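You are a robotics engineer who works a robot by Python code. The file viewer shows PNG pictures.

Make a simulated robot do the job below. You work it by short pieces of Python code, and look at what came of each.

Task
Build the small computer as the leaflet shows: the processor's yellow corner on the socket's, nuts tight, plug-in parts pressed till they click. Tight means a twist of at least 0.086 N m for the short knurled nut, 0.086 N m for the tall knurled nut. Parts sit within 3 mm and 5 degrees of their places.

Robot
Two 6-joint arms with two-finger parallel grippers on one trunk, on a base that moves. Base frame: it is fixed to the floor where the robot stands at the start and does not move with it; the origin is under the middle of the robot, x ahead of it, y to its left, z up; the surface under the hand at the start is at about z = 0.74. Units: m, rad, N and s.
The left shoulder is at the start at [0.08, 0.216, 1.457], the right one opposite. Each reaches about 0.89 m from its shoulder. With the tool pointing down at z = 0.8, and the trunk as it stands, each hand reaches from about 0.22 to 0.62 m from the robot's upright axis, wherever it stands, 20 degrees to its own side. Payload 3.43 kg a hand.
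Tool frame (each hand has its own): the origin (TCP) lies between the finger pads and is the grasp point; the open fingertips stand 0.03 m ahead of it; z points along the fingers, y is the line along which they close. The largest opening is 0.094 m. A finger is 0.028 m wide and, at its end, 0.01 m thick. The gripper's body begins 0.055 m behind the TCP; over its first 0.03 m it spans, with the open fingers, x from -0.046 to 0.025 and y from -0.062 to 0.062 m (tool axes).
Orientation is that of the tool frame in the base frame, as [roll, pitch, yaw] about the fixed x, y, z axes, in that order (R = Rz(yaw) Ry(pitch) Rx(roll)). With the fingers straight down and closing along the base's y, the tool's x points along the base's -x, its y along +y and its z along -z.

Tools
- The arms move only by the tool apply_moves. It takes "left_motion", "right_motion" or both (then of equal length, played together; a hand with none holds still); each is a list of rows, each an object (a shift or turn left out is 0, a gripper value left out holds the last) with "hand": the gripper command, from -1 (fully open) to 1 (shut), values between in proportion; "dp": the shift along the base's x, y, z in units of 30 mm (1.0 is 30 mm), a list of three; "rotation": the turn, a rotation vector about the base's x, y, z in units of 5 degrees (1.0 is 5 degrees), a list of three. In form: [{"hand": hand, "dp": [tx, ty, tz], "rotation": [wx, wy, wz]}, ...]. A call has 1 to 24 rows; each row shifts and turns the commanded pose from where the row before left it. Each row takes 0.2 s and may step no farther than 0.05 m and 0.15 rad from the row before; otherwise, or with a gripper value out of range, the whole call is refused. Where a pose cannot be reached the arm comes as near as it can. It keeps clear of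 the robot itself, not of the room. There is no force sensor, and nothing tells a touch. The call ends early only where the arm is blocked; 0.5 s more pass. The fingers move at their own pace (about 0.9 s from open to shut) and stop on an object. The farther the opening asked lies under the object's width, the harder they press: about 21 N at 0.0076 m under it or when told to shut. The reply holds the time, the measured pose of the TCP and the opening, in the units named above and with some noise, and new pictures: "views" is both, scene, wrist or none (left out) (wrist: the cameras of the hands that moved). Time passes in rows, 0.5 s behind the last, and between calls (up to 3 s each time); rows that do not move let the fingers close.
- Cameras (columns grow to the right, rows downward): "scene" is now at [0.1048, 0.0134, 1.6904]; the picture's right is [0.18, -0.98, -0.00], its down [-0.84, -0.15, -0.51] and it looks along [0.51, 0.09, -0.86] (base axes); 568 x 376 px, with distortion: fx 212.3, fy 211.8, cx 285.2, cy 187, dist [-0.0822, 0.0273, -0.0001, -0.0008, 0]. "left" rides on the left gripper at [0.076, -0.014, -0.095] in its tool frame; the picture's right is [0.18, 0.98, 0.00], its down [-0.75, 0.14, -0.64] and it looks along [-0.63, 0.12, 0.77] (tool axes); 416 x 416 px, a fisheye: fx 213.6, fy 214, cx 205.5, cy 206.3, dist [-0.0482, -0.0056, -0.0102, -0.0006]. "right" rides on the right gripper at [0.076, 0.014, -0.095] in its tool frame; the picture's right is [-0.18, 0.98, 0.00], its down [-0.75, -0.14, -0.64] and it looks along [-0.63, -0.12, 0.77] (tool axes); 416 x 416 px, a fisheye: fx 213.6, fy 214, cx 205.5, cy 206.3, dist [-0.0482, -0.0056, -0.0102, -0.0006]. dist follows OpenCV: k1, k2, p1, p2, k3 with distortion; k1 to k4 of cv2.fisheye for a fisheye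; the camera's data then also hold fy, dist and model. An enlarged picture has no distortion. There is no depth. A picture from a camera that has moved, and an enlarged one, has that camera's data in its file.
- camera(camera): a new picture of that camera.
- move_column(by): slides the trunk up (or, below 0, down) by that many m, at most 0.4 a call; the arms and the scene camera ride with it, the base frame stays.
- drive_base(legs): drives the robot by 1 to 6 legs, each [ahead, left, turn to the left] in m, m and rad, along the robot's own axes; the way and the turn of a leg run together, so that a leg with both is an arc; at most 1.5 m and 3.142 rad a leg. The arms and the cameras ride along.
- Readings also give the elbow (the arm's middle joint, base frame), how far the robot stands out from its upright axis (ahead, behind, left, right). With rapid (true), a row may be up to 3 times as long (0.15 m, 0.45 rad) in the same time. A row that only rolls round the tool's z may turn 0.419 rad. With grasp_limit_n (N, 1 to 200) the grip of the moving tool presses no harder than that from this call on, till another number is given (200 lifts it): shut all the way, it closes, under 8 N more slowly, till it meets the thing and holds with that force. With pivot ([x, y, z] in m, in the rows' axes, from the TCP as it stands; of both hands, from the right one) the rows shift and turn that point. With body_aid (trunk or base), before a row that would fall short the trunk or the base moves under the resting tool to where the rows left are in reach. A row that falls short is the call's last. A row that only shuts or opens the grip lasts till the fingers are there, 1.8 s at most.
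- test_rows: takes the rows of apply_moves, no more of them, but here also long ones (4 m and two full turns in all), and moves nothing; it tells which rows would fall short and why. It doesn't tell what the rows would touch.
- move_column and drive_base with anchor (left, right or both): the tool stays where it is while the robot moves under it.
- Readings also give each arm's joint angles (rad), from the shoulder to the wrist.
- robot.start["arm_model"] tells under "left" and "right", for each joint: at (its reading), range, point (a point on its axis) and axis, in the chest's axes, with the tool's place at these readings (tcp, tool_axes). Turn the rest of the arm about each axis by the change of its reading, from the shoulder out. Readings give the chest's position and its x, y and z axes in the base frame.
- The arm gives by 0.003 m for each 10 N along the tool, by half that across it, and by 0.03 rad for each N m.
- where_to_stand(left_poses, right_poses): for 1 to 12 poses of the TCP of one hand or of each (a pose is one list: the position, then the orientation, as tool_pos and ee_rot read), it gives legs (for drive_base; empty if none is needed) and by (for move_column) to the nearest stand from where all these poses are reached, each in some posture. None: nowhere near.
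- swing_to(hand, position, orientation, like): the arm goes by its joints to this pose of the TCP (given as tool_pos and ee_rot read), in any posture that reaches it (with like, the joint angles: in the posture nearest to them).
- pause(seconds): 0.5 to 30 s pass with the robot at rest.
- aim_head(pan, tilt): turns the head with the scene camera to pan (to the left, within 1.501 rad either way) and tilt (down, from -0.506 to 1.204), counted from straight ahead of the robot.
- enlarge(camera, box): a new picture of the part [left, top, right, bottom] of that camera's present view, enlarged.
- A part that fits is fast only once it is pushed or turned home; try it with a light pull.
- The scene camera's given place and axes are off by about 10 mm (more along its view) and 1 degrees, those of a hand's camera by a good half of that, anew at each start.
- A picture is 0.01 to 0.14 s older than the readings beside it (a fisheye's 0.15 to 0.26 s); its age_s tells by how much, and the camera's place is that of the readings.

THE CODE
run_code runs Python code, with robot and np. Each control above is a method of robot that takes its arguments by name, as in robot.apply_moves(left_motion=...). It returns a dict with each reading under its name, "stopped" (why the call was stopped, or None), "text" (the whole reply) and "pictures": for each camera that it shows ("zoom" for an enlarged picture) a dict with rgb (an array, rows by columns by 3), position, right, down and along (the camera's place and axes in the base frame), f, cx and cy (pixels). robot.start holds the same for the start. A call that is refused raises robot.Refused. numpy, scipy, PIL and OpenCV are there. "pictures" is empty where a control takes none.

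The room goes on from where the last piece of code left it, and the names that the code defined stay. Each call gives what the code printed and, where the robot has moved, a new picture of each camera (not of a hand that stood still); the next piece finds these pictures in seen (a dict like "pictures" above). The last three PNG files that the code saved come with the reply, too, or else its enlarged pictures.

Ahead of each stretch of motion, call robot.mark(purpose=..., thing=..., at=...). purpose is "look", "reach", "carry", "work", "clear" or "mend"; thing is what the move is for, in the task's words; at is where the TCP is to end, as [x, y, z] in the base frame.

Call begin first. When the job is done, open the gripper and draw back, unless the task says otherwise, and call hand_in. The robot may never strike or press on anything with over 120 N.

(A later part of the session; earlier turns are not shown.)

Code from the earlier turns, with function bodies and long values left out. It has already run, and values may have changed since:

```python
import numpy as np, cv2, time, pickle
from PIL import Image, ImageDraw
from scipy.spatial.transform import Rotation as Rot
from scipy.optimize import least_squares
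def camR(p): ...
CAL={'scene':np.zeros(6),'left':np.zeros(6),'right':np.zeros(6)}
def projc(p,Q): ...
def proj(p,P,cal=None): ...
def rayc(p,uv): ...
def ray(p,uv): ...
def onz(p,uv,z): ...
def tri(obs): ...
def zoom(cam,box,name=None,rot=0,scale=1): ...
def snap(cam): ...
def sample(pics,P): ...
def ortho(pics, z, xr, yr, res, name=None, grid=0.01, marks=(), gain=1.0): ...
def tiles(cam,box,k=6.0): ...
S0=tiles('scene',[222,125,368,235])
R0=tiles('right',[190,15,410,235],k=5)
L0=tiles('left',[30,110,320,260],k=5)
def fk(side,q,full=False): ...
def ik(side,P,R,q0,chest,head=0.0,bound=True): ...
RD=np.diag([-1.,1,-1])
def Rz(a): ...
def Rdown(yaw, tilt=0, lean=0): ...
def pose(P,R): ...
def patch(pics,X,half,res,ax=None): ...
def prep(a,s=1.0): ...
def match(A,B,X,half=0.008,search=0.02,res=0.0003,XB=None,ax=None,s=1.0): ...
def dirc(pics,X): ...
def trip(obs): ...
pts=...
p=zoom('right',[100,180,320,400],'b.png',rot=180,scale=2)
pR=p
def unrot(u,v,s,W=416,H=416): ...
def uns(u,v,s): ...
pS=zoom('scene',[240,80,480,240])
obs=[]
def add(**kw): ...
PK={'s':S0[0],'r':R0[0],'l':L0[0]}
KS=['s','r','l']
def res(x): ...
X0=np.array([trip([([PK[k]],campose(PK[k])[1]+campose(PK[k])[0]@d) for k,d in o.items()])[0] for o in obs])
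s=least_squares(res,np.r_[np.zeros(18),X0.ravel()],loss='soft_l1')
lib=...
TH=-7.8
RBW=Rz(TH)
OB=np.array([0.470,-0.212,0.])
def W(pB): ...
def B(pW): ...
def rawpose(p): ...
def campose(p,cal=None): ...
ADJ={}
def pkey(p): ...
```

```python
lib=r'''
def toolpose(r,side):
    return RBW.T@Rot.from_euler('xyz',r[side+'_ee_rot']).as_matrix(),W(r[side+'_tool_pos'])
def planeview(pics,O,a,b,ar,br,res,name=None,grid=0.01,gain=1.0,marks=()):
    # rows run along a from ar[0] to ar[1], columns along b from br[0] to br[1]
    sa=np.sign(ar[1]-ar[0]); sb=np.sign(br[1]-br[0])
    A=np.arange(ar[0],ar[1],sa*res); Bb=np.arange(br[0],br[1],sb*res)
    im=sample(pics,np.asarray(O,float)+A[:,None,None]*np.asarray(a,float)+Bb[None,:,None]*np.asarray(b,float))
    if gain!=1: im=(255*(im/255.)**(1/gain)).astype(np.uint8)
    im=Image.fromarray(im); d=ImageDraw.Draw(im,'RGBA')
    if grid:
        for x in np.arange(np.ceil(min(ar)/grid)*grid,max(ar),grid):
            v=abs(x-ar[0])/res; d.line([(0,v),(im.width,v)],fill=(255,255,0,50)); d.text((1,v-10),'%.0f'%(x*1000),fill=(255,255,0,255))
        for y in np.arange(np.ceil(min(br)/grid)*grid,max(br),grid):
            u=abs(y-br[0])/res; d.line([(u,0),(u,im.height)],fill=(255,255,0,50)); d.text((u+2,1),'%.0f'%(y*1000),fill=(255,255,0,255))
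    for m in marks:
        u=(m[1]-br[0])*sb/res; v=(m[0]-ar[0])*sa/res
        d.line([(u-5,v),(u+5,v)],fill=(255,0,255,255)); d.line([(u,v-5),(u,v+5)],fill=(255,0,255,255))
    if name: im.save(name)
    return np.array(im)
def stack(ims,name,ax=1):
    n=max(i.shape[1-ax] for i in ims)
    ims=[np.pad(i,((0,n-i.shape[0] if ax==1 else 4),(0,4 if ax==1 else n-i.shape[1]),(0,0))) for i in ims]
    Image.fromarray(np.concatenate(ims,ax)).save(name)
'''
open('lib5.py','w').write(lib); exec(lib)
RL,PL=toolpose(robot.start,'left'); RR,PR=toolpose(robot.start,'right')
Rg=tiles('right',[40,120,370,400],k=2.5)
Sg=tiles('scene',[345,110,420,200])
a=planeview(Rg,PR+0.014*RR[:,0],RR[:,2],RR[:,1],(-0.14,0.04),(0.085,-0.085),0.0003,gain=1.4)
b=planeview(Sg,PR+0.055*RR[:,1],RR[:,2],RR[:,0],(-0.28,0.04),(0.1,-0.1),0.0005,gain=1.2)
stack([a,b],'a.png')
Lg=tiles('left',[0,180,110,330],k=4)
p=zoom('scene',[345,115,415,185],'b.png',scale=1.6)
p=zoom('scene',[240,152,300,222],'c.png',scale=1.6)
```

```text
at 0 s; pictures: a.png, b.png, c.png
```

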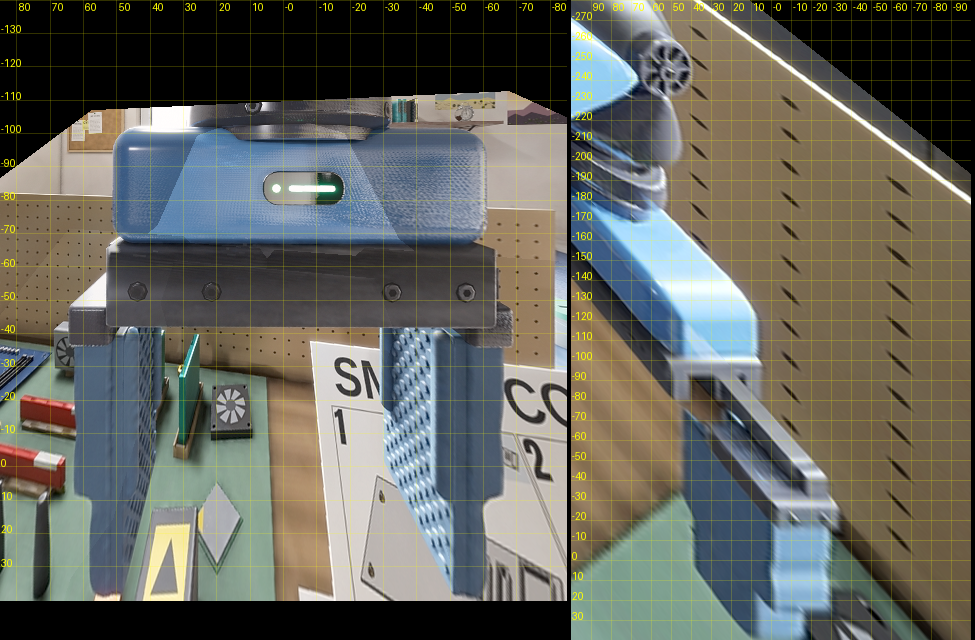

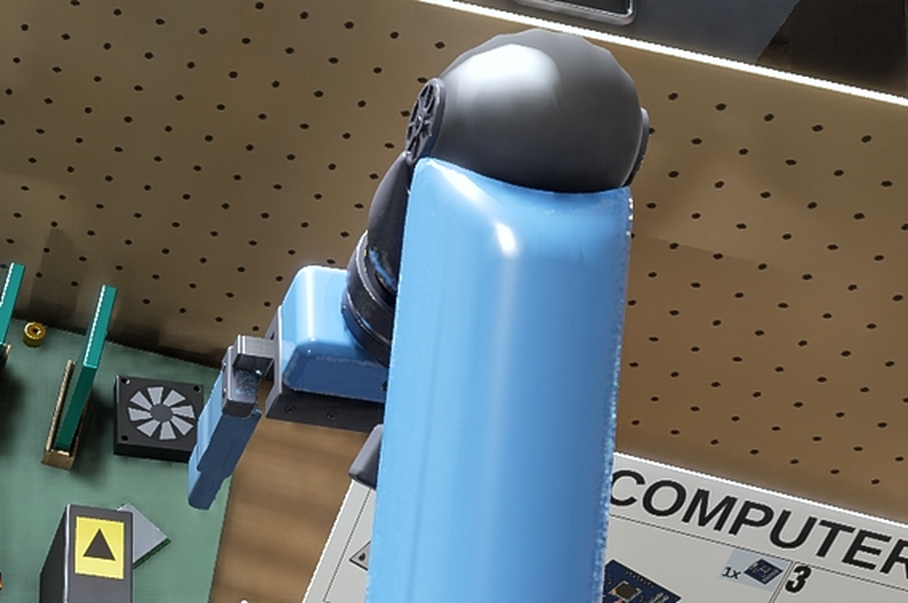

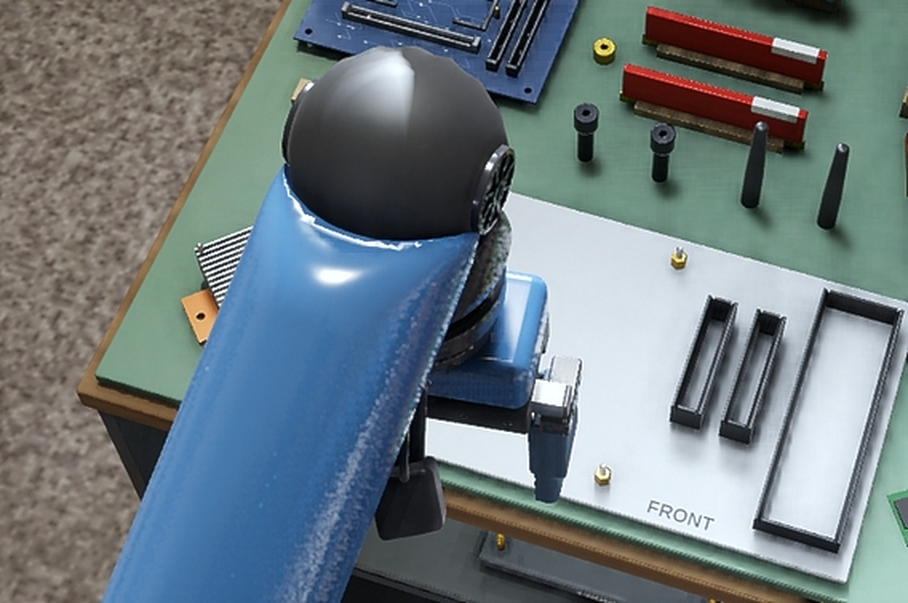

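```python
def feas(d,z,cz,tilt=0):
    q,e=ik('left',[0.0796+d,0.2157,z],Rdown(0,tilt),[0,0.5,0,1.2,0,-1.7,0],np.array([0,0,cz])); return e<5e-4
for cz in [1.38,1.34,1.30,1.26]:
    s=''
    for d in [0.2,0.25,0.3,0.35,0.4,0.45,0.5,0.55,0.58,0.6,0.62,0.64]:
        ok=[z for z in np.arange(0.76,1.06,0.02) if feas(d,z,cz)]
        s+=' %.2f:'%d+('%.2f-%.2f'%(min(ok),max(ok)) if ok else 'none')
    print(cz,s)
```

```text
1.38  0.20:0.76-0.92 0.25:0.76-0.90 0.30:0.76-0.90 0.35:0.76-0.90 0.40:0.76-0.92 0.45:0.76-0.94 0.50:0.76-0.96 0.55:0.78-1.00 0.58:0.82-1.02 0.60:0.86-1.06 0.62:0.90-1.06 0.64:0.94-1.06
1.34  0.20:0.76-0.88 0.25:0.76-0.86 0.30:0.76-0.86 0.35:0.76-0.86 0.40:0.76-0.88 0.45:0.76-0.90 0.50:0.76-0.92 0.55:0.76-0.96 0.58:0.78-0.98 0.60:0.82-1.02 0.62:0.86-1.04 0.64:0.90-1.06
1.3  0.20:0.76-0.84 0.25:0.76-0.82 0.30:0.76-0.82 0.35:0.76-0.82 0.40:0.76-0.84 0.45:0.76-0.86 0.50:0.76-0.88 0.55:0.76-0.92 0.58:0.76-0.94 0.60:0.78-0.98 0.62:0.82-1.00 0.64:0.86-1.04
1.26  0.20:0.76-0.80 0.25:0.76-0.78 0.30:0.76-0.78 0.35:0.76-0.78 0.40:0.76-0.80 0.45:0.76-0.82 0.50:0.76-0.84 0.55:0.76-0.88 0.58:0.76-0.90 0.60:0.76-0.94 0.62:0.78-0.96 0.64:0.82-1.00
at 0 s; pictures: none, as the robot has not moved
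```

```python
lib=r'''
ST={'last':robot.start,'log':[]}
CMD={s:list(toolpose(robot.start,s)) for s in('left','right')}
GRIP={'left':0.094,'right':0.094}
def note(r,show=True):
    ST['last']=r; ST['log'].append({k:v for k,v in r.items() if k!='pictures'})
    if r.get('stopped'): print('STOPPED:',r['stopped'])
    return r
def meas(side): return toolpose(ST['last'],side)
def ypr(R):
    e=Rot.from_matrix(R@RD).as_euler('ZYX',degrees=True); return np.array([e[0],-e[1],e[2]])
def status(sides=('left','right')):
    r=ST['last']
    for s in sides:
        R,P=meas(s); Rc,Pc=CMD[s]
        print('%s P=%s ypr=%s w=%.1f | meas-cmd mm %s deg %s | q=%s'%(s,np.round(P*1000,1),np.round(ypr(R),2),r[s+'_gripper_width']*1000,np.round((P-Pc)*1000,1),np.round(Rot.from_matrix(R@Rc.T).as_rotvec(degrees=True),2),np.round(r[s+'_joint angles'],2)))
def chest():
    r=ST['last']; a=np.array(r['chest axes'])[0]@RBW
    return W(r['chest position']),np.arctan2(a[1],a[0])
def mark(purpose,thing,at): robot.mark(purpose=purpose,thing=thing,at=[float(x) for x in B(at)])
def resync():
    for s in CMD: CMD[s]=list(meas(s))
'''
open('lib6.py','w').write(lib); exec(lib)
mark('reach','main board',[0.165,0.413,0.989])
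r=note(robot.drive_base(legs=[[0.03,0.135,-0.135],[0.198,0,0]]))
print(r['text']); resync(); status(); print(chest())
```

```text
STOPPED: stopped in leg 2: the robot was blocked (the scanner: something stands in the base's way); the commanded pose is now the measured one
time: 7.1
left_tool_pos: [0.6566, 0.1831, 0.9878]
left_ee_rot: [3.142, 0.0, 3.007]
left_gripper_width: 0.0941
left_joint angles: [-0.222, 0.077, 0.0, 1.915, 0.0, -1.991, 0.222]
left_elbow: [0.3712, 0.2906, 1.0984]
right_tool_pos: [0.7933, -0.1937, 1.0412]
right_ee_rot: [-3.141, -0.001, 3.008]
right_gripper_width: 0.0941
right_joint angles: [0.012, 0.592, 0.0, 1.314, 0.0, -1.906, -0.012]
right_elbow: [0.4828, -0.1464, 1.1782]
trunk travel left (down, up): [-0.788, 0.052]
robot x, y, heading: [0.2034, 0.11, -0.13]
stands out: [0.671, 0.356, 0.355, 0.35]
chest position: [0.2028, 0.1119, 1.4567]
chest axes: [[0.9909, -0.1345, -0.0002], [0.1345, 0.9909, 0.0], [0.0002, 0.0, 1.0]]
head pan, tilt: [0.178, 1.03]
stopped in leg 2: the robot was blocked (the scanner: something stands in the base's way); the commanded pose is now the measured one
left P=[131.3 416.8 987.8] ypr=[ 0.09 -0.   -0.02] w=94.1 | meas-cmd mm [0. 0. 0.] deg [0. 0. 0.] | q=[-0.22  0.08  0.    1.92  0.   -1.99  0.22]
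right P=[ 317.8   62.  1041.2] ypr=[ 0.15 -0.06 -0.03] w=94.1 | meas-cmd mm [0. 0. 0.] deg [0. 0. 0.] | q=[ 0.01  0.59  0.    1.31  0.   -1.91 -0.01]
(array([-0.3087,  0.2846,  1.4567]), np.float64(0.0012249929888779305))
at 7 s; pictures: scene, right, left
```

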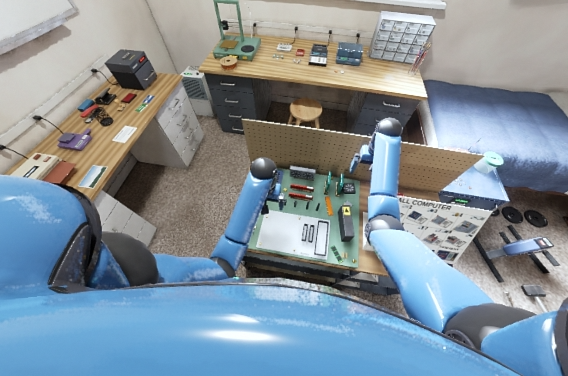

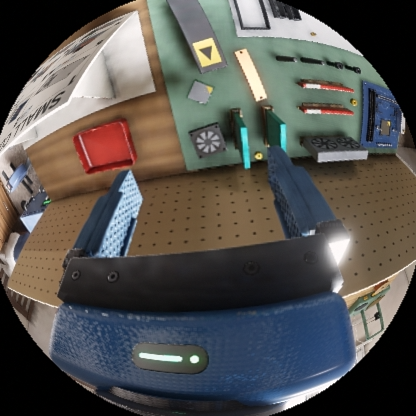

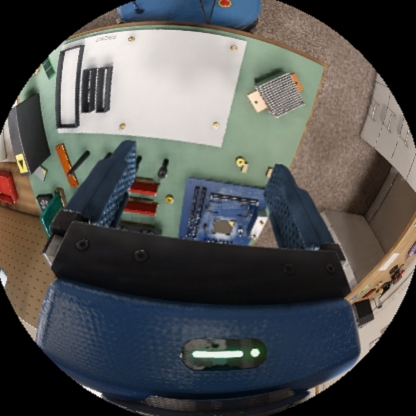

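```python
lib=r'''
VIEWS={}
def boxof(cam,base,pts,pad=4):
    uv=proj(base,np.asarray(pts,float)); Wd,Hh=(568,376) if cam=='scene' else (416,416)
    return [max(0,uv[:,0].min()-pad),max(0,uv[:,1].min()-pad),min(Wd,uv[:,0].max()+pad),min(Hh,uv[:,1].max()+pad)]
def region(ur,vr,zr):
    return np.array([[u,v,z] for u in np.linspace(*ur,5) for v in np.linspace(*vr,5) for z in zr])
def survey(name,cam,ur=(0,0.46),vr=(0,0.6),zr=(0.745,0.80),k=6.0):
    base=snap(cam); pts=region(ur,vr,zr)
    if cam!='scene':
        uv=proj(base,pts); d=uv-[205.5,206.3]; n=np.linalg.norm(d,axis=1,keepdims=True); uv=np.array([205.5,206.3])+d*np.minimum(1,190/n)
        box=[uv[:,0].min()-3,uv[:,1].min()-3,uv[:,0].max()+3,min(262,uv[:,1].max()+3)]
    else: box=boxof(cam,base,pts)
    out=[base]
    try: out=tiles(cam,box,k)+[base]
    except robot.Refused as e: print('refused',e)
    VIEWS[name]=out
    if cam!='scene':
        Rt,Pt=meas(cam)
        for p in out: p['Rt'],p['Pt'],p['w']=Rt,Pt,ST['last'][cam+'_gripper_width']
    return out
def tiles(cam,box,k=6.0):
    W_,H=(568,376) if cam=='scene' else (416,416)
    w,h=W_/k,H/k
    nx=max(1,int(np.ceil((box[2]-box[0]-w*.15)/(w*.85)))); ny=max(1,int(np.ceil((box[3]-box[1]-h*.15)/(h*.85))))
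    cx=np.linspace(box[0]+w/2,box[2]-w/2,nx) if nx>1 else [(box[0]+box[2])/2]
    cy=np.linspace(box[1]+h/2,box[3]-h/2,ny) if ny>1 else [(box[1]+box[3])/2]
    out=[]
    for x in cx:
        for y in cy:
            if cam!='scene' and np.hypot(x-205.5,y-206.3)>205: continue
            try: out.append(zoom(cam,[max(0,x-w/2),max(0,y-h/2),min(W_,x+w/2),min(H,y+h/2)]))
            except robot.Refused as e: pass
    return out
'''
open('lib7.py','w').write(lib); exec(lib)
for n,v,(Rt,Pt) in [('L0',L0,(RL,PL)),('R0',R0,(RR,PR))]:
    for p in v: p['Rt'],p['Pt'],p['w']=Rt,Pt,0.094
    VIEWS[n]=v
VIEWS['S0']=S0
S1=survey('S1','scene'); L1=survey('L1','left',k=5); R1=survey('R1','right',k=5)
print(len(S1),len(L1),len(R1))
for n in ['L0','L1','R0','R1']:
    p=VIEWS[n][0]; R,t=rawpose(p); print(n,(t-p['Pt'])@p['Rt']*1000, Rot.from_matrix(p['Rt'].T@R).as_rotvec())
ortho(L1,0.752,(-0.02,0.5),(-0.02,0.61),0.00055,'a.png',grid=0.05);
ortho(R1,0.752,(0.15,0.52),(-0.04,0.61),0.00055,'b.png',grid=0.05);
```

```text
7 21 12
L0 [ 77.5121 -11.2101 -94.5709] [-0.5807 -0.4802  1.3267]
L1 [ 76.1158 -11.7588 -95.8952] [-0.5813 -0.4816  1.3259]
R0 [ 75.7155  15.4995 -93.785 ] [-0.5043 -0.6062  1.676 ]
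R1 [ 76.1224  13.8415 -93.9321] [-0.5047 -0.6104  1.6778]
at 7 s; pictures: a.png, b.png
```

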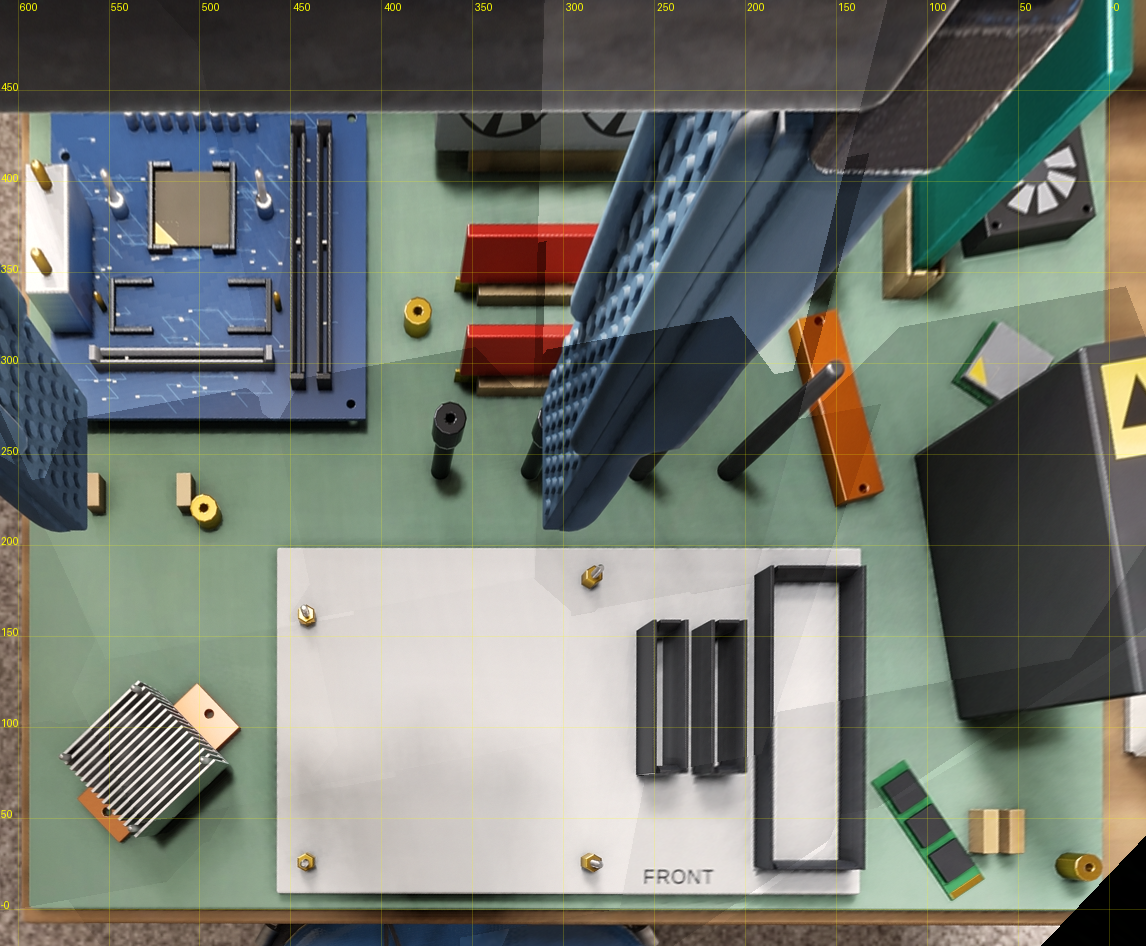

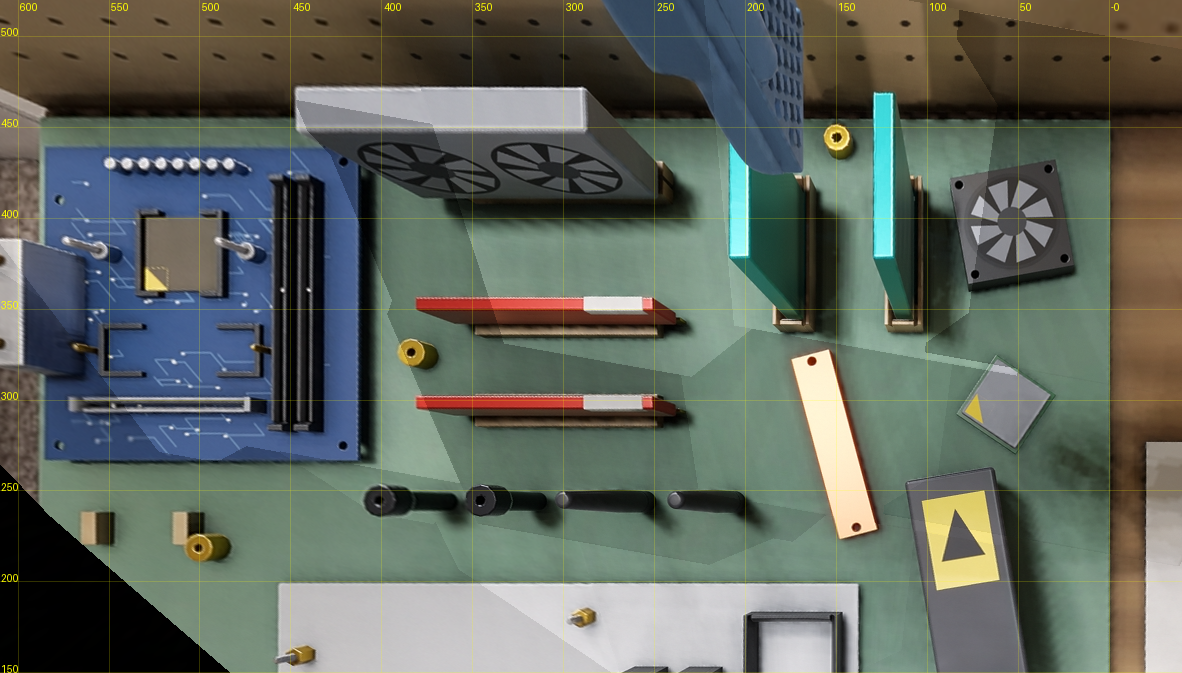

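```python
mark('reach','main board',[0.131,0.417,0.858])
r=note(robot.move_column(by=-0.13))
for s in CMD: CMD[s][1]=CMD[s][1]+[0,0,-0.13]
status(); print(chest())
S2=survey('S2','scene'); L2=survey('L2','left',k=4); R2=survey('R2','right',k=4)
print(len(S2),len(L2),len(R2))
for n in ['L2','R2']:
    p=VIEWS[n][0]; R,t=rawpose(p); print(n,(t-p['Pt'])@p['Rt']*1000, Rot.from_matrix(p['Rt'].T@R).as_rotvec())
ortho(S2,0.752,(-0.02,0.55),(-0.04,0.63),0.00058,'a.png',grid=0.05);
```

```text
left P=[132.3 418.2 859.3] ypr=[ 0.09 -0.   -0.02] w=94.1 | meas-cmd mm [1.  1.5 1.5] deg [0. 0. 0.] | q=[-0.22  0.08  0.    1.91  0.   -1.99  0.22]
right P=[317.4  61.4 911.6] ypr=[ 0.15  0.06 -0.03] w=94.1 | meas-cmd mm [-0.4 -0.6  0.4] deg [ 0.   -0.11  0.  ] | q=[ 0.01  0.59  0.    1.31  0.   -1.91 -0.01]
(array([-0.31  ,  0.2846,  1.3265]), np.float64(0.0012249929888779305))
7 13 10
L2 [ 76.6752 -12.8431 -94.5948] [-0.5821 -0.4813  1.3244]
R2 [ 76.0202  15.2413 -95.6851] [-0.5066 -0.61    1.6779]
at 9 s; pictures: scene, right, left, a.png
```

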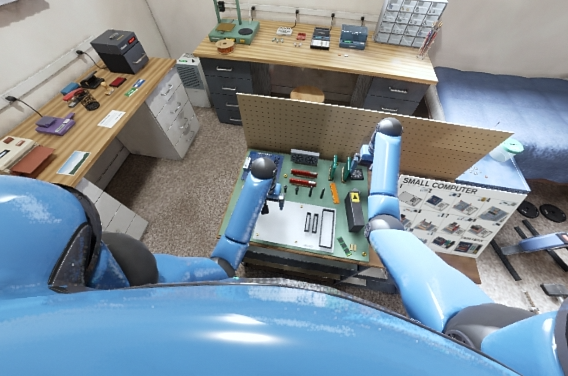

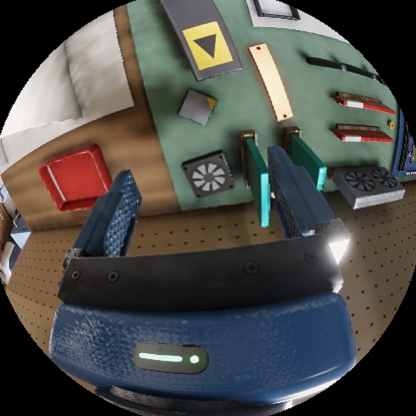

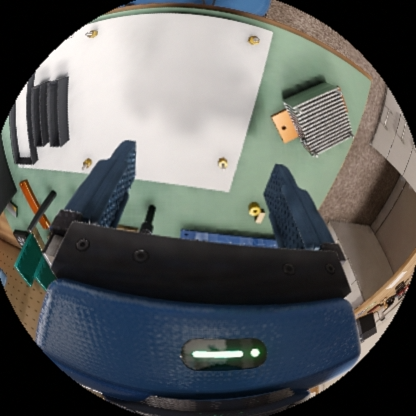

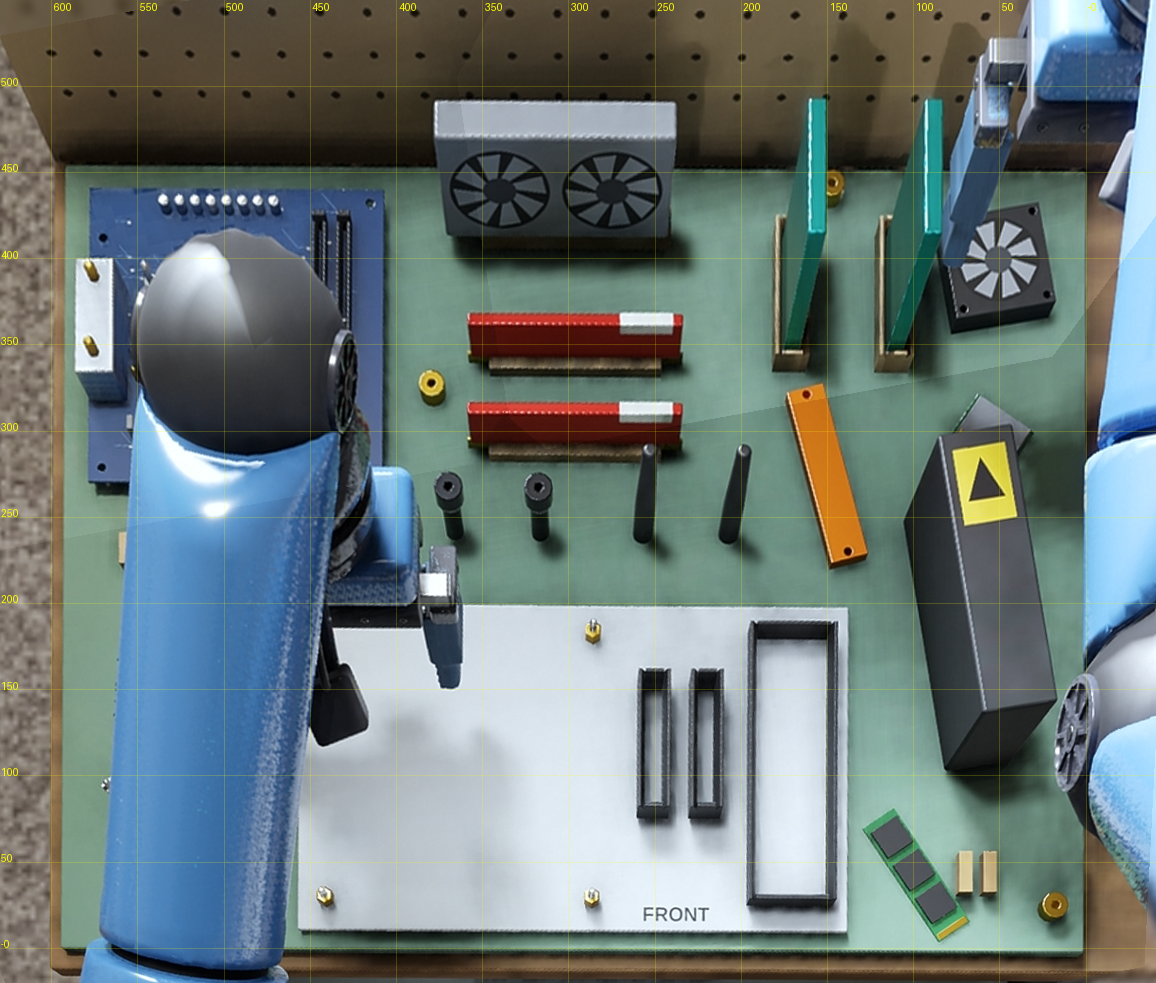

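```python
for a,b in [('L1','L2'),('R1','R2'),('S1','S2')]:
    Ra,ta=rawpose(VIEWS[a][0]); Rb,tb=rawpose(VIEWS[b][0]); print(a,b,ta*1000,(tb-ta)*1000,Rot.from_matrix(Rb@Ra.T).as_rotvec()*1000)
# relative pose of the hand cameras to the scene camera, in the three stands (arms did not move)
for i in '012':
    Rs,ts=rawpose(VIEWS['S'+i][0])
    for h in 'LR':
        R,t=rawpose(VIEWS[h+i][0]); print(h+i,(t-ts)@Rs*1000,Rot.from_matrix(Rs.T@R).as_rotvec())
print(ST['last']['left_joint angles'],ST['last']['left_tool_pos'],ST['last']['left_ee_rot'],repr(L2[0]['position']))
```

```text
L1 L2 [  55.1547  404.9319 1083.7   ] [   0.4547    0.3651 -129.8   ] [ 0.1579 -0.4736  1.546 ]
R1 R2 [ 241.7616   75.7113 1135.2   ] [  -0.5184    0.8374 -128.    ] [ 1.4095 -3.0647  0.2169]
S1 S2 [-204.0441  297.3592 1690.4   ] [  -0.2117    0.0719 -130.    ] [-0.0141 -0.2291 -0.0004]
L0 [-60.4532  78.0379 661.0667] [-0.0065 -0.2454  3.1275]
R0 [297.8627 -55.199  680.4966] [-0.3016  0.2187 -2.8214]
L1 [-59.3417  77.188  661.333 ] [-0.0061 -0.246   3.1272]
R1 [297.9832 -56.1565 681.3003] [-0.3044  0.2196 -2.8211]
L2 [-59.5441  76.6237 661.5062] [-0.0077 -0.2463  3.126 ]
R2 [297.1445 -56.8853 679.5277] [-0.3025  0.2236 -2.8204]
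[-0.222, 0.079, 0.0, 1.913, 0.0, -1.991, 0.222] [0.6578, 0.1844, 0.8593] [3.142, 0.0, 3.007] array([0.5801, 0.182 , 0.9539])
at 9 s; pictures: none, as the robot has not moved
```

```python
lib=r'''
import scipy.sparse as sp, scipy.sparse.linalg as spl
def ortho3(R):
    u,s,vt=np.linalg.svd(R); return u@vt
def expm(v): return Rot.from_rotvec(v).as_matrix()
def logm(R): return Rot.from_matrix(R).as_rotvec()
def skew(v): return np.array([[0,-v[2],v[1]],[v[2],0,-v[0]],[-v[1],v[0],0]])
POSE={}   # pkey -> (R,t) of the camera, solved
def campose(p,cal=None):
    k=p.get('key')
    if k is None: k=p['key']=pkey(p)
    if k in POSE: return POSE[k]
    R,t=rawpose(p); c=CAL[p['cam']]
    return R@expm(c[3:]),t+R@c[:3]
def bestpic(pics,X,half):
    best=None;bs=-1
    R,t=campose(pics[0]); Q=(np.asarray(X)-t)@R; d=np.linalg.norm(Q)
    if Q[2]<0.05*d: return None
    for p in pics:
        uv=projc(p,Q); h,w=p['rgb'].shape[:2]; m=min(uv[0],w-1-uv[0],uv[1],h-1-uv[1])
        pin='model' not in p; sc_=p['f']/d*((d/Q[2])**1.5 if pin else 1)
        need=half*sc_*0.8
        s=(p['f'] if m>need else p['f']*0.2*m/need)+min(m,100)*0.01 if m>2 else -1
        if s>bs: bs=s;best=p
    return best
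def patch(pics,X,half,res,ax=None):
    n=int(round(half/res)); g=np.arange(-n,n+1)*res
    a,b=(np.array([-1.,0,0]),np.array([0,-1.,0])) if ax is None else ax
    P=np.asarray(X,float)+g[:,None,None]*a+g[None,:,None]*b
    p=bestpic(pics,X,half)
    if p is None: return np.zeros(P.shape,np.uint8)
    uv=proj(p,P).astype(np.float32)
    return cv2.remap(p['rgb'],uv[...,0],uv[...,1],cv2.INTER_CUBIC,borderMode=cv2.BORDER_REPLICATE)
def gsd(pics,X,n=np.array([0,0,1.])):
    p=bestpic(pics,X,0.002)
    if p is None: return 1
    R,t=campose(p); d=np.asarray(X)-t; L=np.linalg.norm(d)
    return L/min(p['f'],1290)/max(0.05,abs(d@n)/L)**0.7
def ncc(a,b):
    c=cv2.matchTemplate(b,a,cv2.TM_CCOEFF_NORMED); _,mx,_,(j,i)=cv2.minMaxLoc(c)
    if not(0<i<c.shape[0]-1 and 0<j<c.shape[1]-1): return 0,0,0
    z=c[i-1:i+2,j-1:j+2].astype(float)
    g=np.array([z[2,1]-z[0,1],z[1,2]-z[1,0]])/2
    H=np.array([[z[2,1]-2*z[1,1]+z[0,1],(z[2,2]-z[2,0]-z[0,2]+z[0,0])/4],[0,z[1,2]-2*z[1,1]+z[1,0]]]);H[1,0]=H[0,1]
    if np.linalg.eigvalsh(H).max()>-1e-6: return 0,0,0
    d=np.clip(-np.linalg.solve(H,g),-1,1)
    return i+d[0]-(c.shape[0]-1)/2,j+d[1]-(c.shape[1]-1)/2,mx
def bp(a,s,big):
    a=a.astype(np.float32); a=np.log(a+12)
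    return cv2.GaussianBlur(a,(0,0),s)-cv2.GaussianBlur(a,(0,0),big)
AXZ=(np.array([-1.,0,0]),np.array([0,-1.,0]))
def match2(A,XA,B,XB,half,search,axA=AXZ,axB=None):
    axB=axA if axB is None else axB
    ga,gb=gsd(A,XA,np.cross(*axA)),gsd(B,XB,np.cross(*axB))
    if max(ga,gb)>half/3.5: return None,0,1
    g=max(ga,gb,half/40); res=max(g*0.6,search/60); pad=8*res
    sa=np.sqrt(max(g*g-ga*ga,0)+0.3*g*g)*0.8/res; sb=np.sqrt(max(g*g-gb*gb,0)+0.3*g*g)*0.8/res
    big=half/res*0.5
    a=bp(patch(A,XA,half+pad,res,axA),sa,big)[8:-8,8:-8]; b=bp(patch(B,XB,half+search+pad+res,res,axB),sb,big)[8:-8,8:-8]
    if a.std()<1e-3 or b.std()<1e-3: return None,0,1
    di,dj,sc=ncc(np.ascontiguousarray(a),np.ascontiguousarray(b))
    return np.asarray(XB)+(axB[0]*di+axB[1]*dj)*res,sc,g
LM={}  # name -> dict(X,ref,half,ax,obs{view:(dir,sigma)},alive)
def addlm(name,ref,X,half,ax=AXZ,grp='',sz=0.004):
    X=np.asarray(X,float)
    LM[name]=dict(X=X,ref=ref,half=half,ax=ax,grp=grp,alive=True,z0=X[2],sz=sz,obs={ref:(dirc(VIEWS[ref],X),0.12*gsd(VIEWS[ref],X)+3e-5)})
def refpt(l):
    R,t=campose(VIEWS[l['ref']][0]); d=R@l['obs'][l['ref']][0]; n=np.cross(*l['ax'])
    return t+d*((l['X']-t)@n)/(d@n)
def observe(view,search,thr=0.75,names=None):
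    n=0
    for k,l in LM.items():
        if (names is not None and k not in names) or (names is None and not l['alive']) or l['ref']==view: continue
        l['obs'].pop(view,None)
        Y,sc,g=match2(VIEWS[l['ref']],refpt(l),VIEWS[view],l['X'],l['half'],search,l['ax'])
        if sc>thr: l['obs'][view]=(dirc(VIEWS[view],Y),(0.12*g+3e-5)*(1+6*(1-sc))); n+=1
    return n
NOM={}
for s_,sg in(('left',1),('right',-1)):
    NOM[s_]=[ortho3(np.array([[0.1836*sg,0.983,0],[-0.7547,0.141*sg,-0.6408],[-0.6299,0.1177*sg,0.7677]]).T),np.array([0.076,-0.014*sg,-0.095])]
def handeye(side):
    R,t=NOM[side]; c=CAL[side]; return R@expm(c[3:]),t+R@c[:3]
def tool_of(view):
    p=VIEWS[view][0]; R,t=campose(p); Re,te=handeye(p['cam']); Rt=R@Re.T
    return Rt,t-Rt@te
def priorpose(view):
    p=VIEWS[view][0]; R,t=rawpose(p)
    if p['cam']=='scene': return R,t,0.0003,0.0004
    Rn,tn=NOM[p['cam']]; Ra=R@Rn.T; ta=t-Ra@tn
    Rm=expm(0.5*logm(p['Rt']@Ra.T))@Ra; tm=(ta+p['Pt'])/2
    return Rm@Rn,tm+Rm@tn,0.0006,0.001
EXTRA=[]
def bundle(views=None,free_cal=True,free_lm=True,it=8,verbose=True):
    views=[v for v in (views or VIEWS)]
    lms=[k for k,l in LM.items() if (len(l['obs'])>=2 if free_lm else True) and any(v in l['obs'] for v in views)]
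    cams=['scene','left','right']; vi={v:18+6*i for i,v in enumerate(views)}; o=18+6*len(views); li={k:o+3*i for i,k in enumerate(lms)}; N=o+3*len(lms)
    for v in views: POSE[pkey(VIEWS[v][0])]=campose(VIEWS[v][0])
    for itn in range(it):
        H=np.zeros((N,N)); g=np.zeros(N); errs={}
        def acc(idx,J,r):
            H[np.ix_(idx,idx)]+=J.T@J; g[idx]+=J.T@r
        for c_i,c in enumerate(cams):
            sg=np.r_[.008,.008,.012,.012,.012,.012] if c=='scene' else np.r_[.004,.004,.005,.006,.006,.006]
            idx=np.arange(6*c_i,6*c_i+6)
            if free_cal: acc(idx,np.diag(1/sg),CAL[c]/sg)
            else: H[idx,idx]+=1e16
        if free_cal:
            for c,fun in EXTRA:
                r=fun(CAL[c]); J=np.stack([(fun(CAL[c]+1e-6*e)-r)/1e-6 for e in np.eye(6)],1); acc(np.arange(6)+6*cams.index(c),J,r)
        for v in views:
            p=VIEWS[v][0]; c=p['cam']; Rp,tp,st,sr=priorpose(v); R,t=campose(p)
            k_=p.get('loose',1); st*=k_; sr*=k_
            r=np.r_[(t-tp-Rp@CAL[c][:3])/st,logm(R@(Rp@expm(CAL[c][3:])).T)/sr]
            J=np.zeros((6,12)); J[:3,:3]=np.eye(3)/st; J[3:,3:6]=np.eye(3)/sr; J[:3,6:9]=-Rp/st; J[3:,9:]=-Rp/sr
            acc(np.r_[vi[v]+np.arange(6),6*cams.index(c)+np.arange(6)],J,r); errs['pose',v]=r*np.r_[[st]*3,[sr]*3]
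        for k in lms:
            l=LM[k]; X=l['X']; idx3=li[k]+np.arange(3)
            if not free_lm: H[idx3,idx3]+=1/l.get('sX',1e-4)**2*(1 if l.get('soft') else 1e6)
            else: acc(idx3,np.array([[0,0,1/l['sz']]]),np.array([(X[2]-l['z0'])/l['sz']])); H[idx3,idx3]+=1e3
            for v,(d,sg) in l['obs'].items():
                if v not in vi and not free_lm: continue
                R,t=campose(VIEWS[v][0]); dw=R@d; e1=np.cross(dw,[0.3,0.9,0.1]); e1/=np.linalg.norm(e1); E=np.stack([e1,np.cross(dw,e1)])
                if not free_lm: sg=np.hypot(sg,l.get('sX',1e-4))
                D=X-t; r=E@D/sg; n2=r@r; w=1/np.sqrt(1+n2/(4 if itn>1 else 100))/sg
                errs[k,v]=(np.sqrt(n2),np.linalg.norm(E@D))
                if v in vi: acc(np.r_[vi[v]+np.arange(6),idx3],np.hstack([-E,E@skew(D),E])*w,E@D*w)
                else: acc(idx3,E*w,E@D*w)
        dx=-np.linalg.solve(H,g)
        if free_cal:
            for c_i,c in enumerate(cams): CAL[c]=CAL[c]+dx[6*c_i:6*c_i+6]
        for v in views:
            k=pkey(VIEWS[v][0]); R,t=POSE[k]; POSE[k]=(expm(dx[vi[v]+3:vi[v]+6])@R,t+dx[vi[v]:vi[v]+3])
        if free_lm:
            for k in lms: LM[k]['X']=LM[k]['X']+dx[li[k]:li[k]+3]
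    C=np.linalg.inv(H); sd=np.sqrt(np.abs(np.diag(C)))
    if free_lm:
        for k in lms: LM[k]['sX']=float(np.clip(np.linalg.norm(np.sqrt(np.diag(np.linalg.inv(H[li[k]:li[k]+3,li[k]:li[k]+3]))))*0.7,5e-5,3e-3))
    if verbose:
        if free_cal:
            for c_i,c in enumerate(cams): print(c,np.round(CAL[c]*1000,2),'+-',np.round(sd[6*c_i:6*c_i+6]*1000,2))
        for v in views[-verbose if verbose>1 else 0:]:
            e=np.array([errs[k,v] for k in lms if (k,v) in errs]).reshape(-1,2)
            print(v,'n',len(e),'inl',int((e[:,0]<3).sum()),'med mm %.2f'%(np.median(e[:,1])*1000 if len(e) else 0),'vs reading',np.round(errs['pose',v]*1000,1),'sd',np.round(sd[vi[v]:vi[v]+3]*1000,2))
    return errs
def corners(view,z,ur,vr,res,n,dist,maskf=None,q=0.03):
    a=ortho(VIEWS[view],z,ur,vr,res,grid=0); g=cv2.cvtColor(a,cv2.COLOR_RGB2GRAY)
    m=None if maskf is None else maskf(a).astype(np.uint8)
    c=cv2.goodFeaturesToTrack(np.log(g.astype(np.float32)+12),n,q,dist/res,mask=m,blockSize=7)
    return [] if c is None else [np.array([ur[1]-y*res,vr[1]-x*res,z]) for x,y in c[:,0]]
def bluemask(res,r):
    def f(a):
        a=cv2.GaussianBlur(a,(0,0),0.0003/res).astype(int); ok=((a[...,2]-a[...,0]>22)&(a[...,2]>60))|((a.min(-1)>150)&(a[...,2]>=a[...,0]))
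        ok=cv2.morphologyEx(ok.astype(np.uint8),cv2.MORPH_CLOSE,np.ones((3,3),np.uint8))
        k=int(2*r/res)|1; return cv2.erode(ok,np.ones((k,k),np.uint8))
    return f
'''
open('lib8.py','w').write(lib); exec(lib)
LM.clear()
for i,X in enumerate(corners('L1',0.761,(0.268,0.425),(0.408,0.55),0.0002,45,0.007,bluemask(0.0002,0.003))): addlm('mb%d'%i,'L1',X,0.004,grp='mb')
print(len(LM))
def fromimg(view,u,v,z):
    R,t=campose(VIEWS[view][0]); d=np.array([u,v,0.752])-t; return t+d*(z-t[2])/d[2]
man={'L1':dict(trBL=(0.198,0.457,.752,.005),trFL=(0.0095,0.457,.752,.005),trFR=(0.0095,0.1375,.752,.005),trBR=(0.198,0.137,.752,.004),
 txF=(0.0175,0.251,.752,.006),txO=(0.0175,0.237,.752,.006),txT=(0.0175,0.222,.752,.006),matFL=(0.0,0.594,.746,.004),matFR=(0.0,0.003,.746,.006),
 hsH=(0.1075,0.495,.752,.004),hsC=(0.123,0.502,.752,.004),mbFR=(0.2775,0.4168,.761,.005),mbBL=(0.414,0.5735,.761,.004),mbtri=(0.3705,0.519,.762,.006),
 ssd1=(0.068,0.114,.749,.01),ssd2=(0.045,0.099,.749,.01),ssd3=(0.018,0.082,.749,.01),blkL=(0.238,0.509,.756,.003),nutC=(0.2205,0.498,.758,.007),nutB=(0.329,0.380,.758,.007),tallL=(0.27,0.362,.785,.007)),
 'R1':dict(covB=(0.3215,0.164,.753,.007),covF=(0.230,0.1395,.753,.007),cputri=(0.295,0.075,.751,.008),fanc=(0.398,0.053,.761,.012),fan1=(0.418,0.083,.761,.004),fan2=(0.369,0.074,.761,.004),fan3=(0.378,0.025,.761,.004),fan4=(0.427,0.034,.761,.004),
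 psu1=(0.222,0.082,.82,.012),psu2=(0.248,0.071,.82,.006),psu3=(0.197,0.094,.82,.006),matBR=(0.454,0.0,.746,.005),nutD=(0.444,0.150,.758,.007),ram1=(0.353,0.289,.782,.004),ram2=(0.299,0.289,.782,.004),tallR=(0.245,0.346,.785,.006),mbBR=(0.431,0.421,.761,.004),mbFL=(0.2755,0.577,.761,.004))}
for v,d in man.items():
    for k,(a,b,z,h) in d.items(): addlm(k,v,fromimg(v,a,b,z),h,grp='mb' if k.startswith('mb') else k,sz=0.006)
t0=time.time()
for v in VIEWS: print(v,observe(v,0.005,0.72),end='; ')
print(time.time()-t0)
e=bundle(); print(time.time()-t0)
```

```text
45
L0 7; R0 15; S0 14; S1 22; L1 0; R1 1; S2 26; L2 19; R2 14; 2.8408405780792236
scene [  2.91   2.68 -13.33  -5.69   8.57  -4.5 ] +- [2.91 2.54 2.48 1.67 2.18 2.51]
left [-3.07  2.16  3.17 -0.97  3.18  8.86] +- [2.39 2.03 1.91 2.   2.44 2.67]
right [ 1.79 -1.46  1.68  0.29  5.04 -8.64] +- [2.07 1.78 1.74 2.05 2.2  2.61]
L0 n 7 inl 7 med mm 0.06 vs reading [-0.   0.  -0.1  0.2  0.  -0.3] sd [2.57 2.42 1.3 ]
R0 n 15 inl 15 med mm 0.08 vs reading [ 0.2  0.5 -0.1  0.3 -0.2  0.3] sd [2.17 2.08 1.29]
S0 n 14 inl 14 med mm 0.19 vs reading [ 0.  -0.   0.  -0.1 -0.1  0. ] sd [2.9  2.92 2.17]
S1 n 22 inl 21 med mm 0.14 vs reading [ 0. -0. -0.  0. -0. -0.] sd [2.87 2.92 2.15]
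L1 n 31 inl 31 med mm 0.02 vs reading [0.1 0.3 0.2 0.  0.2 0.5] sd [2.55 2.38 1.14]
R1 n 16 inl 16 med mm 0.03 vs reading [-0.6 -0.1  0.2  0.1  0.3  0.2] sd [2.18 2.09 1.21]
S2 n 26 inl 26 med mm 0.11 vs reading [-0.   0.1 -0.   0.   0.1  0. ] sd [2.82 2.86 2.06]
L2 n 19 inl 18 med mm 0.07 vs reading [-0.  -0.4 -0.1  0.  -0.2 -0.4] sd [2.53 2.36 1.  ]
R2 n 14 inl 13 med mm 0.05 vs reading [ 0.2 -0.3 -0.2 -0.4 -0.1 -0.2] sd [2.15 2.04 1.12]
3.4495599269866943
at 9 s; pictures: none, as the robot has not moved
```

```python
for k in range(2):
    for v in VIEWS: print(v,observe(v,0.004 if k==0 else 0.002,0.66),end='; ')
    print(); e=bundle(verbose=(k==1))
for k,l in LM.items():
    if not k[2:].isdigit(): print(k,np.round(l['X']*1000,1),' '.join('%s:%.2f'%(v,e[k,v][1]*1000) for v in l['obs'] if (k,v) in e))
z=np.array([l['X'] for k,l in LM.items() if k[2:].isdigit() and len(l['obs'])>=3]); print(len(z),np.round(z[:,2]*1000,1))
```

```text
L0 8; R0 16; S0 19; S1 25; L1 3; R1 1; S2 30; L2 18; R2 15; 
L0 8; R0 16; S0 19; S1 23; L1 3; R1 1; S2 30; L2 20; R2 15; 
scene [  3.6    2.43 -13.53  -5.87   8.04  -4.29] +- [2.82 2.5  2.43 1.65 2.08 2.47]
left [-2.86  2.14  3.19 -1.09  2.32  8.12] +- [2.34 2.   1.88 1.95 2.24 2.57]
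right [ 1.58 -1.26  1.58  0.76  5.3  -8.46] +- [2.03 1.75 1.7  1.99 2.12 2.54]
L0 n 8 inl 8 med mm 0.12 vs reading [-0.   0.  -0.1  0.2  0.1 -0.3] sd [2.53 2.38 1.26]
R0 n 16 inl 16 med mm 0.09 vs reading [ 0.3  0.5 -0.   0.3 -0.2  0.2] sd [2.14 2.04 1.25]
S0 n 19 inl 19 med mm 0.23 vs reading [ 0.  -0.   0.  -0.1 -0.1 -0. ] sd [2.86 2.83 2.12]
S1 n 23 inl 23 med mm 0.14 vs reading [ 0.  -0.1 -0.   0.  -0.  -0. ] sd [2.84 2.83 2.09]
L1 n 37 inl 37 med mm 0.03 vs reading [ 0.1  0.4  0.2 -0.   0.1  0.5] sd [2.51 2.33 1.11]
R1 n 17 inl 17 med mm 0.03 vs reading [-0.6 -0.1  0.2  0.1  0.3  0.2] sd [2.14 2.05 1.18]
S2 n 30 inl 30 med mm 0.12 vs reading [-0.1  0.1 -0.   0.1  0.1  0.1] sd [2.79 2.77 2.  ]
L2 n 20 inl 19 med mm 0.08 vs reading [ 0.  -0.5 -0.1  0.  -0.2 -0.3] sd [2.49 2.32 0.97]
R2 n 15 inl 14 med mm 0.06 vs reading [ 0.2 -0.3 -0.2 -0.4 -0.  -0.1] sd [2.11 2.   1.07]
trBL [198.4 456.3 752.4] L1:0.03 L0:0.07 L2:0.03
trFL [ 10.6 456.3 750.7] L1:0.03 L0:0.15 S1:0.14 S2:0.16 L2:0.08
trFR [  9.5 137.5 752. ] 
trBR [198. 137. 752.] 
txF [ 19.3 251.6 752.4] L1:0.14 L0:0.44 S0:0.17 S1:0.11 S2:0.19 L2:0.06
txO [ 19.4 237.6 752.3] L1:0.02 S0:0.14 S1:0.03 S2:0.17 L2:0.02
txT [ 19.4 222.6 752.1] L1:0.05 S0:0.13 S1:0.05 S2:0.11 L2:0.10
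matFL [ -1.  597.4 746. ] 
matFR [ -1.   -4.3 746. ] 
hsH [108.5 494.3 751.5] L1:0.01 L0:0.08 L2:0.06
hsC [123.8 501.1 752.1] L1:0.04 L0:0.06 L2:0.12
mbFR [273.6 416.3 758. ] L1:0.04 S0:0.09 L2:0.09
mbBL [406.8 569.6 758.4] L1:0.01 S2:0.04
mbtri [360.1 514.7 762.8] L1:0.02 S0:0.13
ssd1 [ 69.8 111.7 747.1] L1:0.04 L0:0.10 R0:0.60 S0:0.07 S1:0.25 S2:0.23
ssd2 [ 46.7  96.4 746.9] L1:0.07 L0:0.15 R0:0.43 S0:0.16 S1:0.36 S2:0.09
ssd3 [ 19.6  78.8 746.5] L1:0.04 L0:0.24 R0:0.41 S0:0.49 S1:0.20 S2:0.10
blkL [236.1 507.  756.2] L1:0.02 L2:0.03
nutC [218.5 495.8 757.1] L1:0.04 L2:0.08
nutB [325.5 380.2 755.9] L1:0.05 S0:0.29 S1:0.18 R1:0.37 S2:0.09 R2:0.26
tallL [245.2 366.7 791.1] L1:0.02 S0:0.30 S1:0.26 S2:0.15
covB [321.4 164.2 753.1] R1:0.10 S0:0.46 S1:0.16 S2:0.21 R2:0.07
covF [230.2 139.5 753.3] R1:0.02 R0:0.11 S0:0.29 S1:0.16 S2:0.07 R2:0.86
cputri [295.4  75.4 751.1] R1:0.04 L1:0.58 L2:0.40 R2:0.11
fanc [395.   54.1 759.7] R1:0.04 R0:0.02 S0:0.23 S1:0.12 S2:0.12 R2:0.03
fan1 [414.7  83.5 759.1] R1:0.02 R0:0.08 S1:0.09 R2:0.08
fan2 [366.7  74.6 759.3] R1:0.01 R0:0.05 S1:0.07 S2:0.12 R2:0.05
fan3 [375.7  26.6 759.3] R1:0.02 R0:0.05 S1:0.09 S2:0.07 R2:0.01
fan4 [423.7  35.6 759.1] R1:0.03 R0:0.06 S1:0.02 S2:0.13 R2:0.03
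psu1 [226.1  81.2 827.1] R1:0.02 R0:0.03 S0:0.09 S1:0.08 L1:0.11 S2:0.16 R2:0.03
psu2 [247.   72.5 827.1] R1:0.02 R0:0.04 S0:0.26 S1:0.23 S2:0.10 R2:0.02
psu3 [206.   90.8 827.2] R1:0.06 R0:0.02 L1:0.24 R2:0.06
matBR [458.1  -0.6 744.9] R1:0.03 R0:0.23 S1:0.09 S2:0.56 R2:0.11
nutD [442.9 150.3 753.6] R1:0.01 S0:0.57 S1:0.14
ram1 [344.  272.7 781.7] R1:0.09 R0:0.19 S0:0.37 S1:0.28 S2:0.23 R2:0.11
ram2 [294.2 272.5 781.9] R1:0.07 R0:0.10 S0:0.30 S1:0.22 S2:0.02 R2:0.03
tallR [244.4 318.  791.9] R1:0.06 R0:0.14 S0:0.17 S1:0.11 S2:0.12
mbBR [426.5 412.9 761. ] 
mbFL [274.7 565.2 761. ] 
Traceback (most recent call last):
  File "code22", line 6, in <module>
    z=np.array([l['X'] for k,l in LM.items() if k[2:].isdigit() and len(l['obs'])>=3]); print(len(z),np.round(z[:,2]*1000,1))
                                                                                                              ~^^^^^
IndexError: too many indices for array: array is 1-dimensional, but 2 were indexed
at 9 s; pictures: none, as the robot has not moved
```

```python
mk=[l['X'] for k,l in LM.items() if k[2:].isdigit()]
a=ortho(L1,0.758,(0.26,0.445),(0.40,0.59),0.00028,marks=mk,grid=0.02)
b=ortho(S0,0.758,(0.26,0.445),(0.40,0.59),0.00028,grid=0.02)
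stack([a,b],'a.png')
print([ (round(p['f']),p['rgb'].shape) for p in L1])
```

```text
[(265, (416, 416, 3)), (220, (416, 416, 3)), (429, (416, 416, 3)), (479, (416, 416, 3)), (217, (416, 416, 3)), (626, (416, 416, 3)), (776, (416, 416, 3)), (819, (416, 416, 3)), (490, (416, 416, 3)), (784, (416, 416, 3)), (974, (416, 416, 3)), (1008, (416, 416, 3)), (464, (416, 416, 3)), (760, (416, 416, 3)), (958, (416, 416, 3)), (988, (416, 416, 3)), (224, (416, 416, 3)), (570, (416, 416, 3)), (719, (416, 416, 3)), (765, (416, 416, 3)), (214, (416, 416, 3))]
at 9 s; pictures: a.png
```

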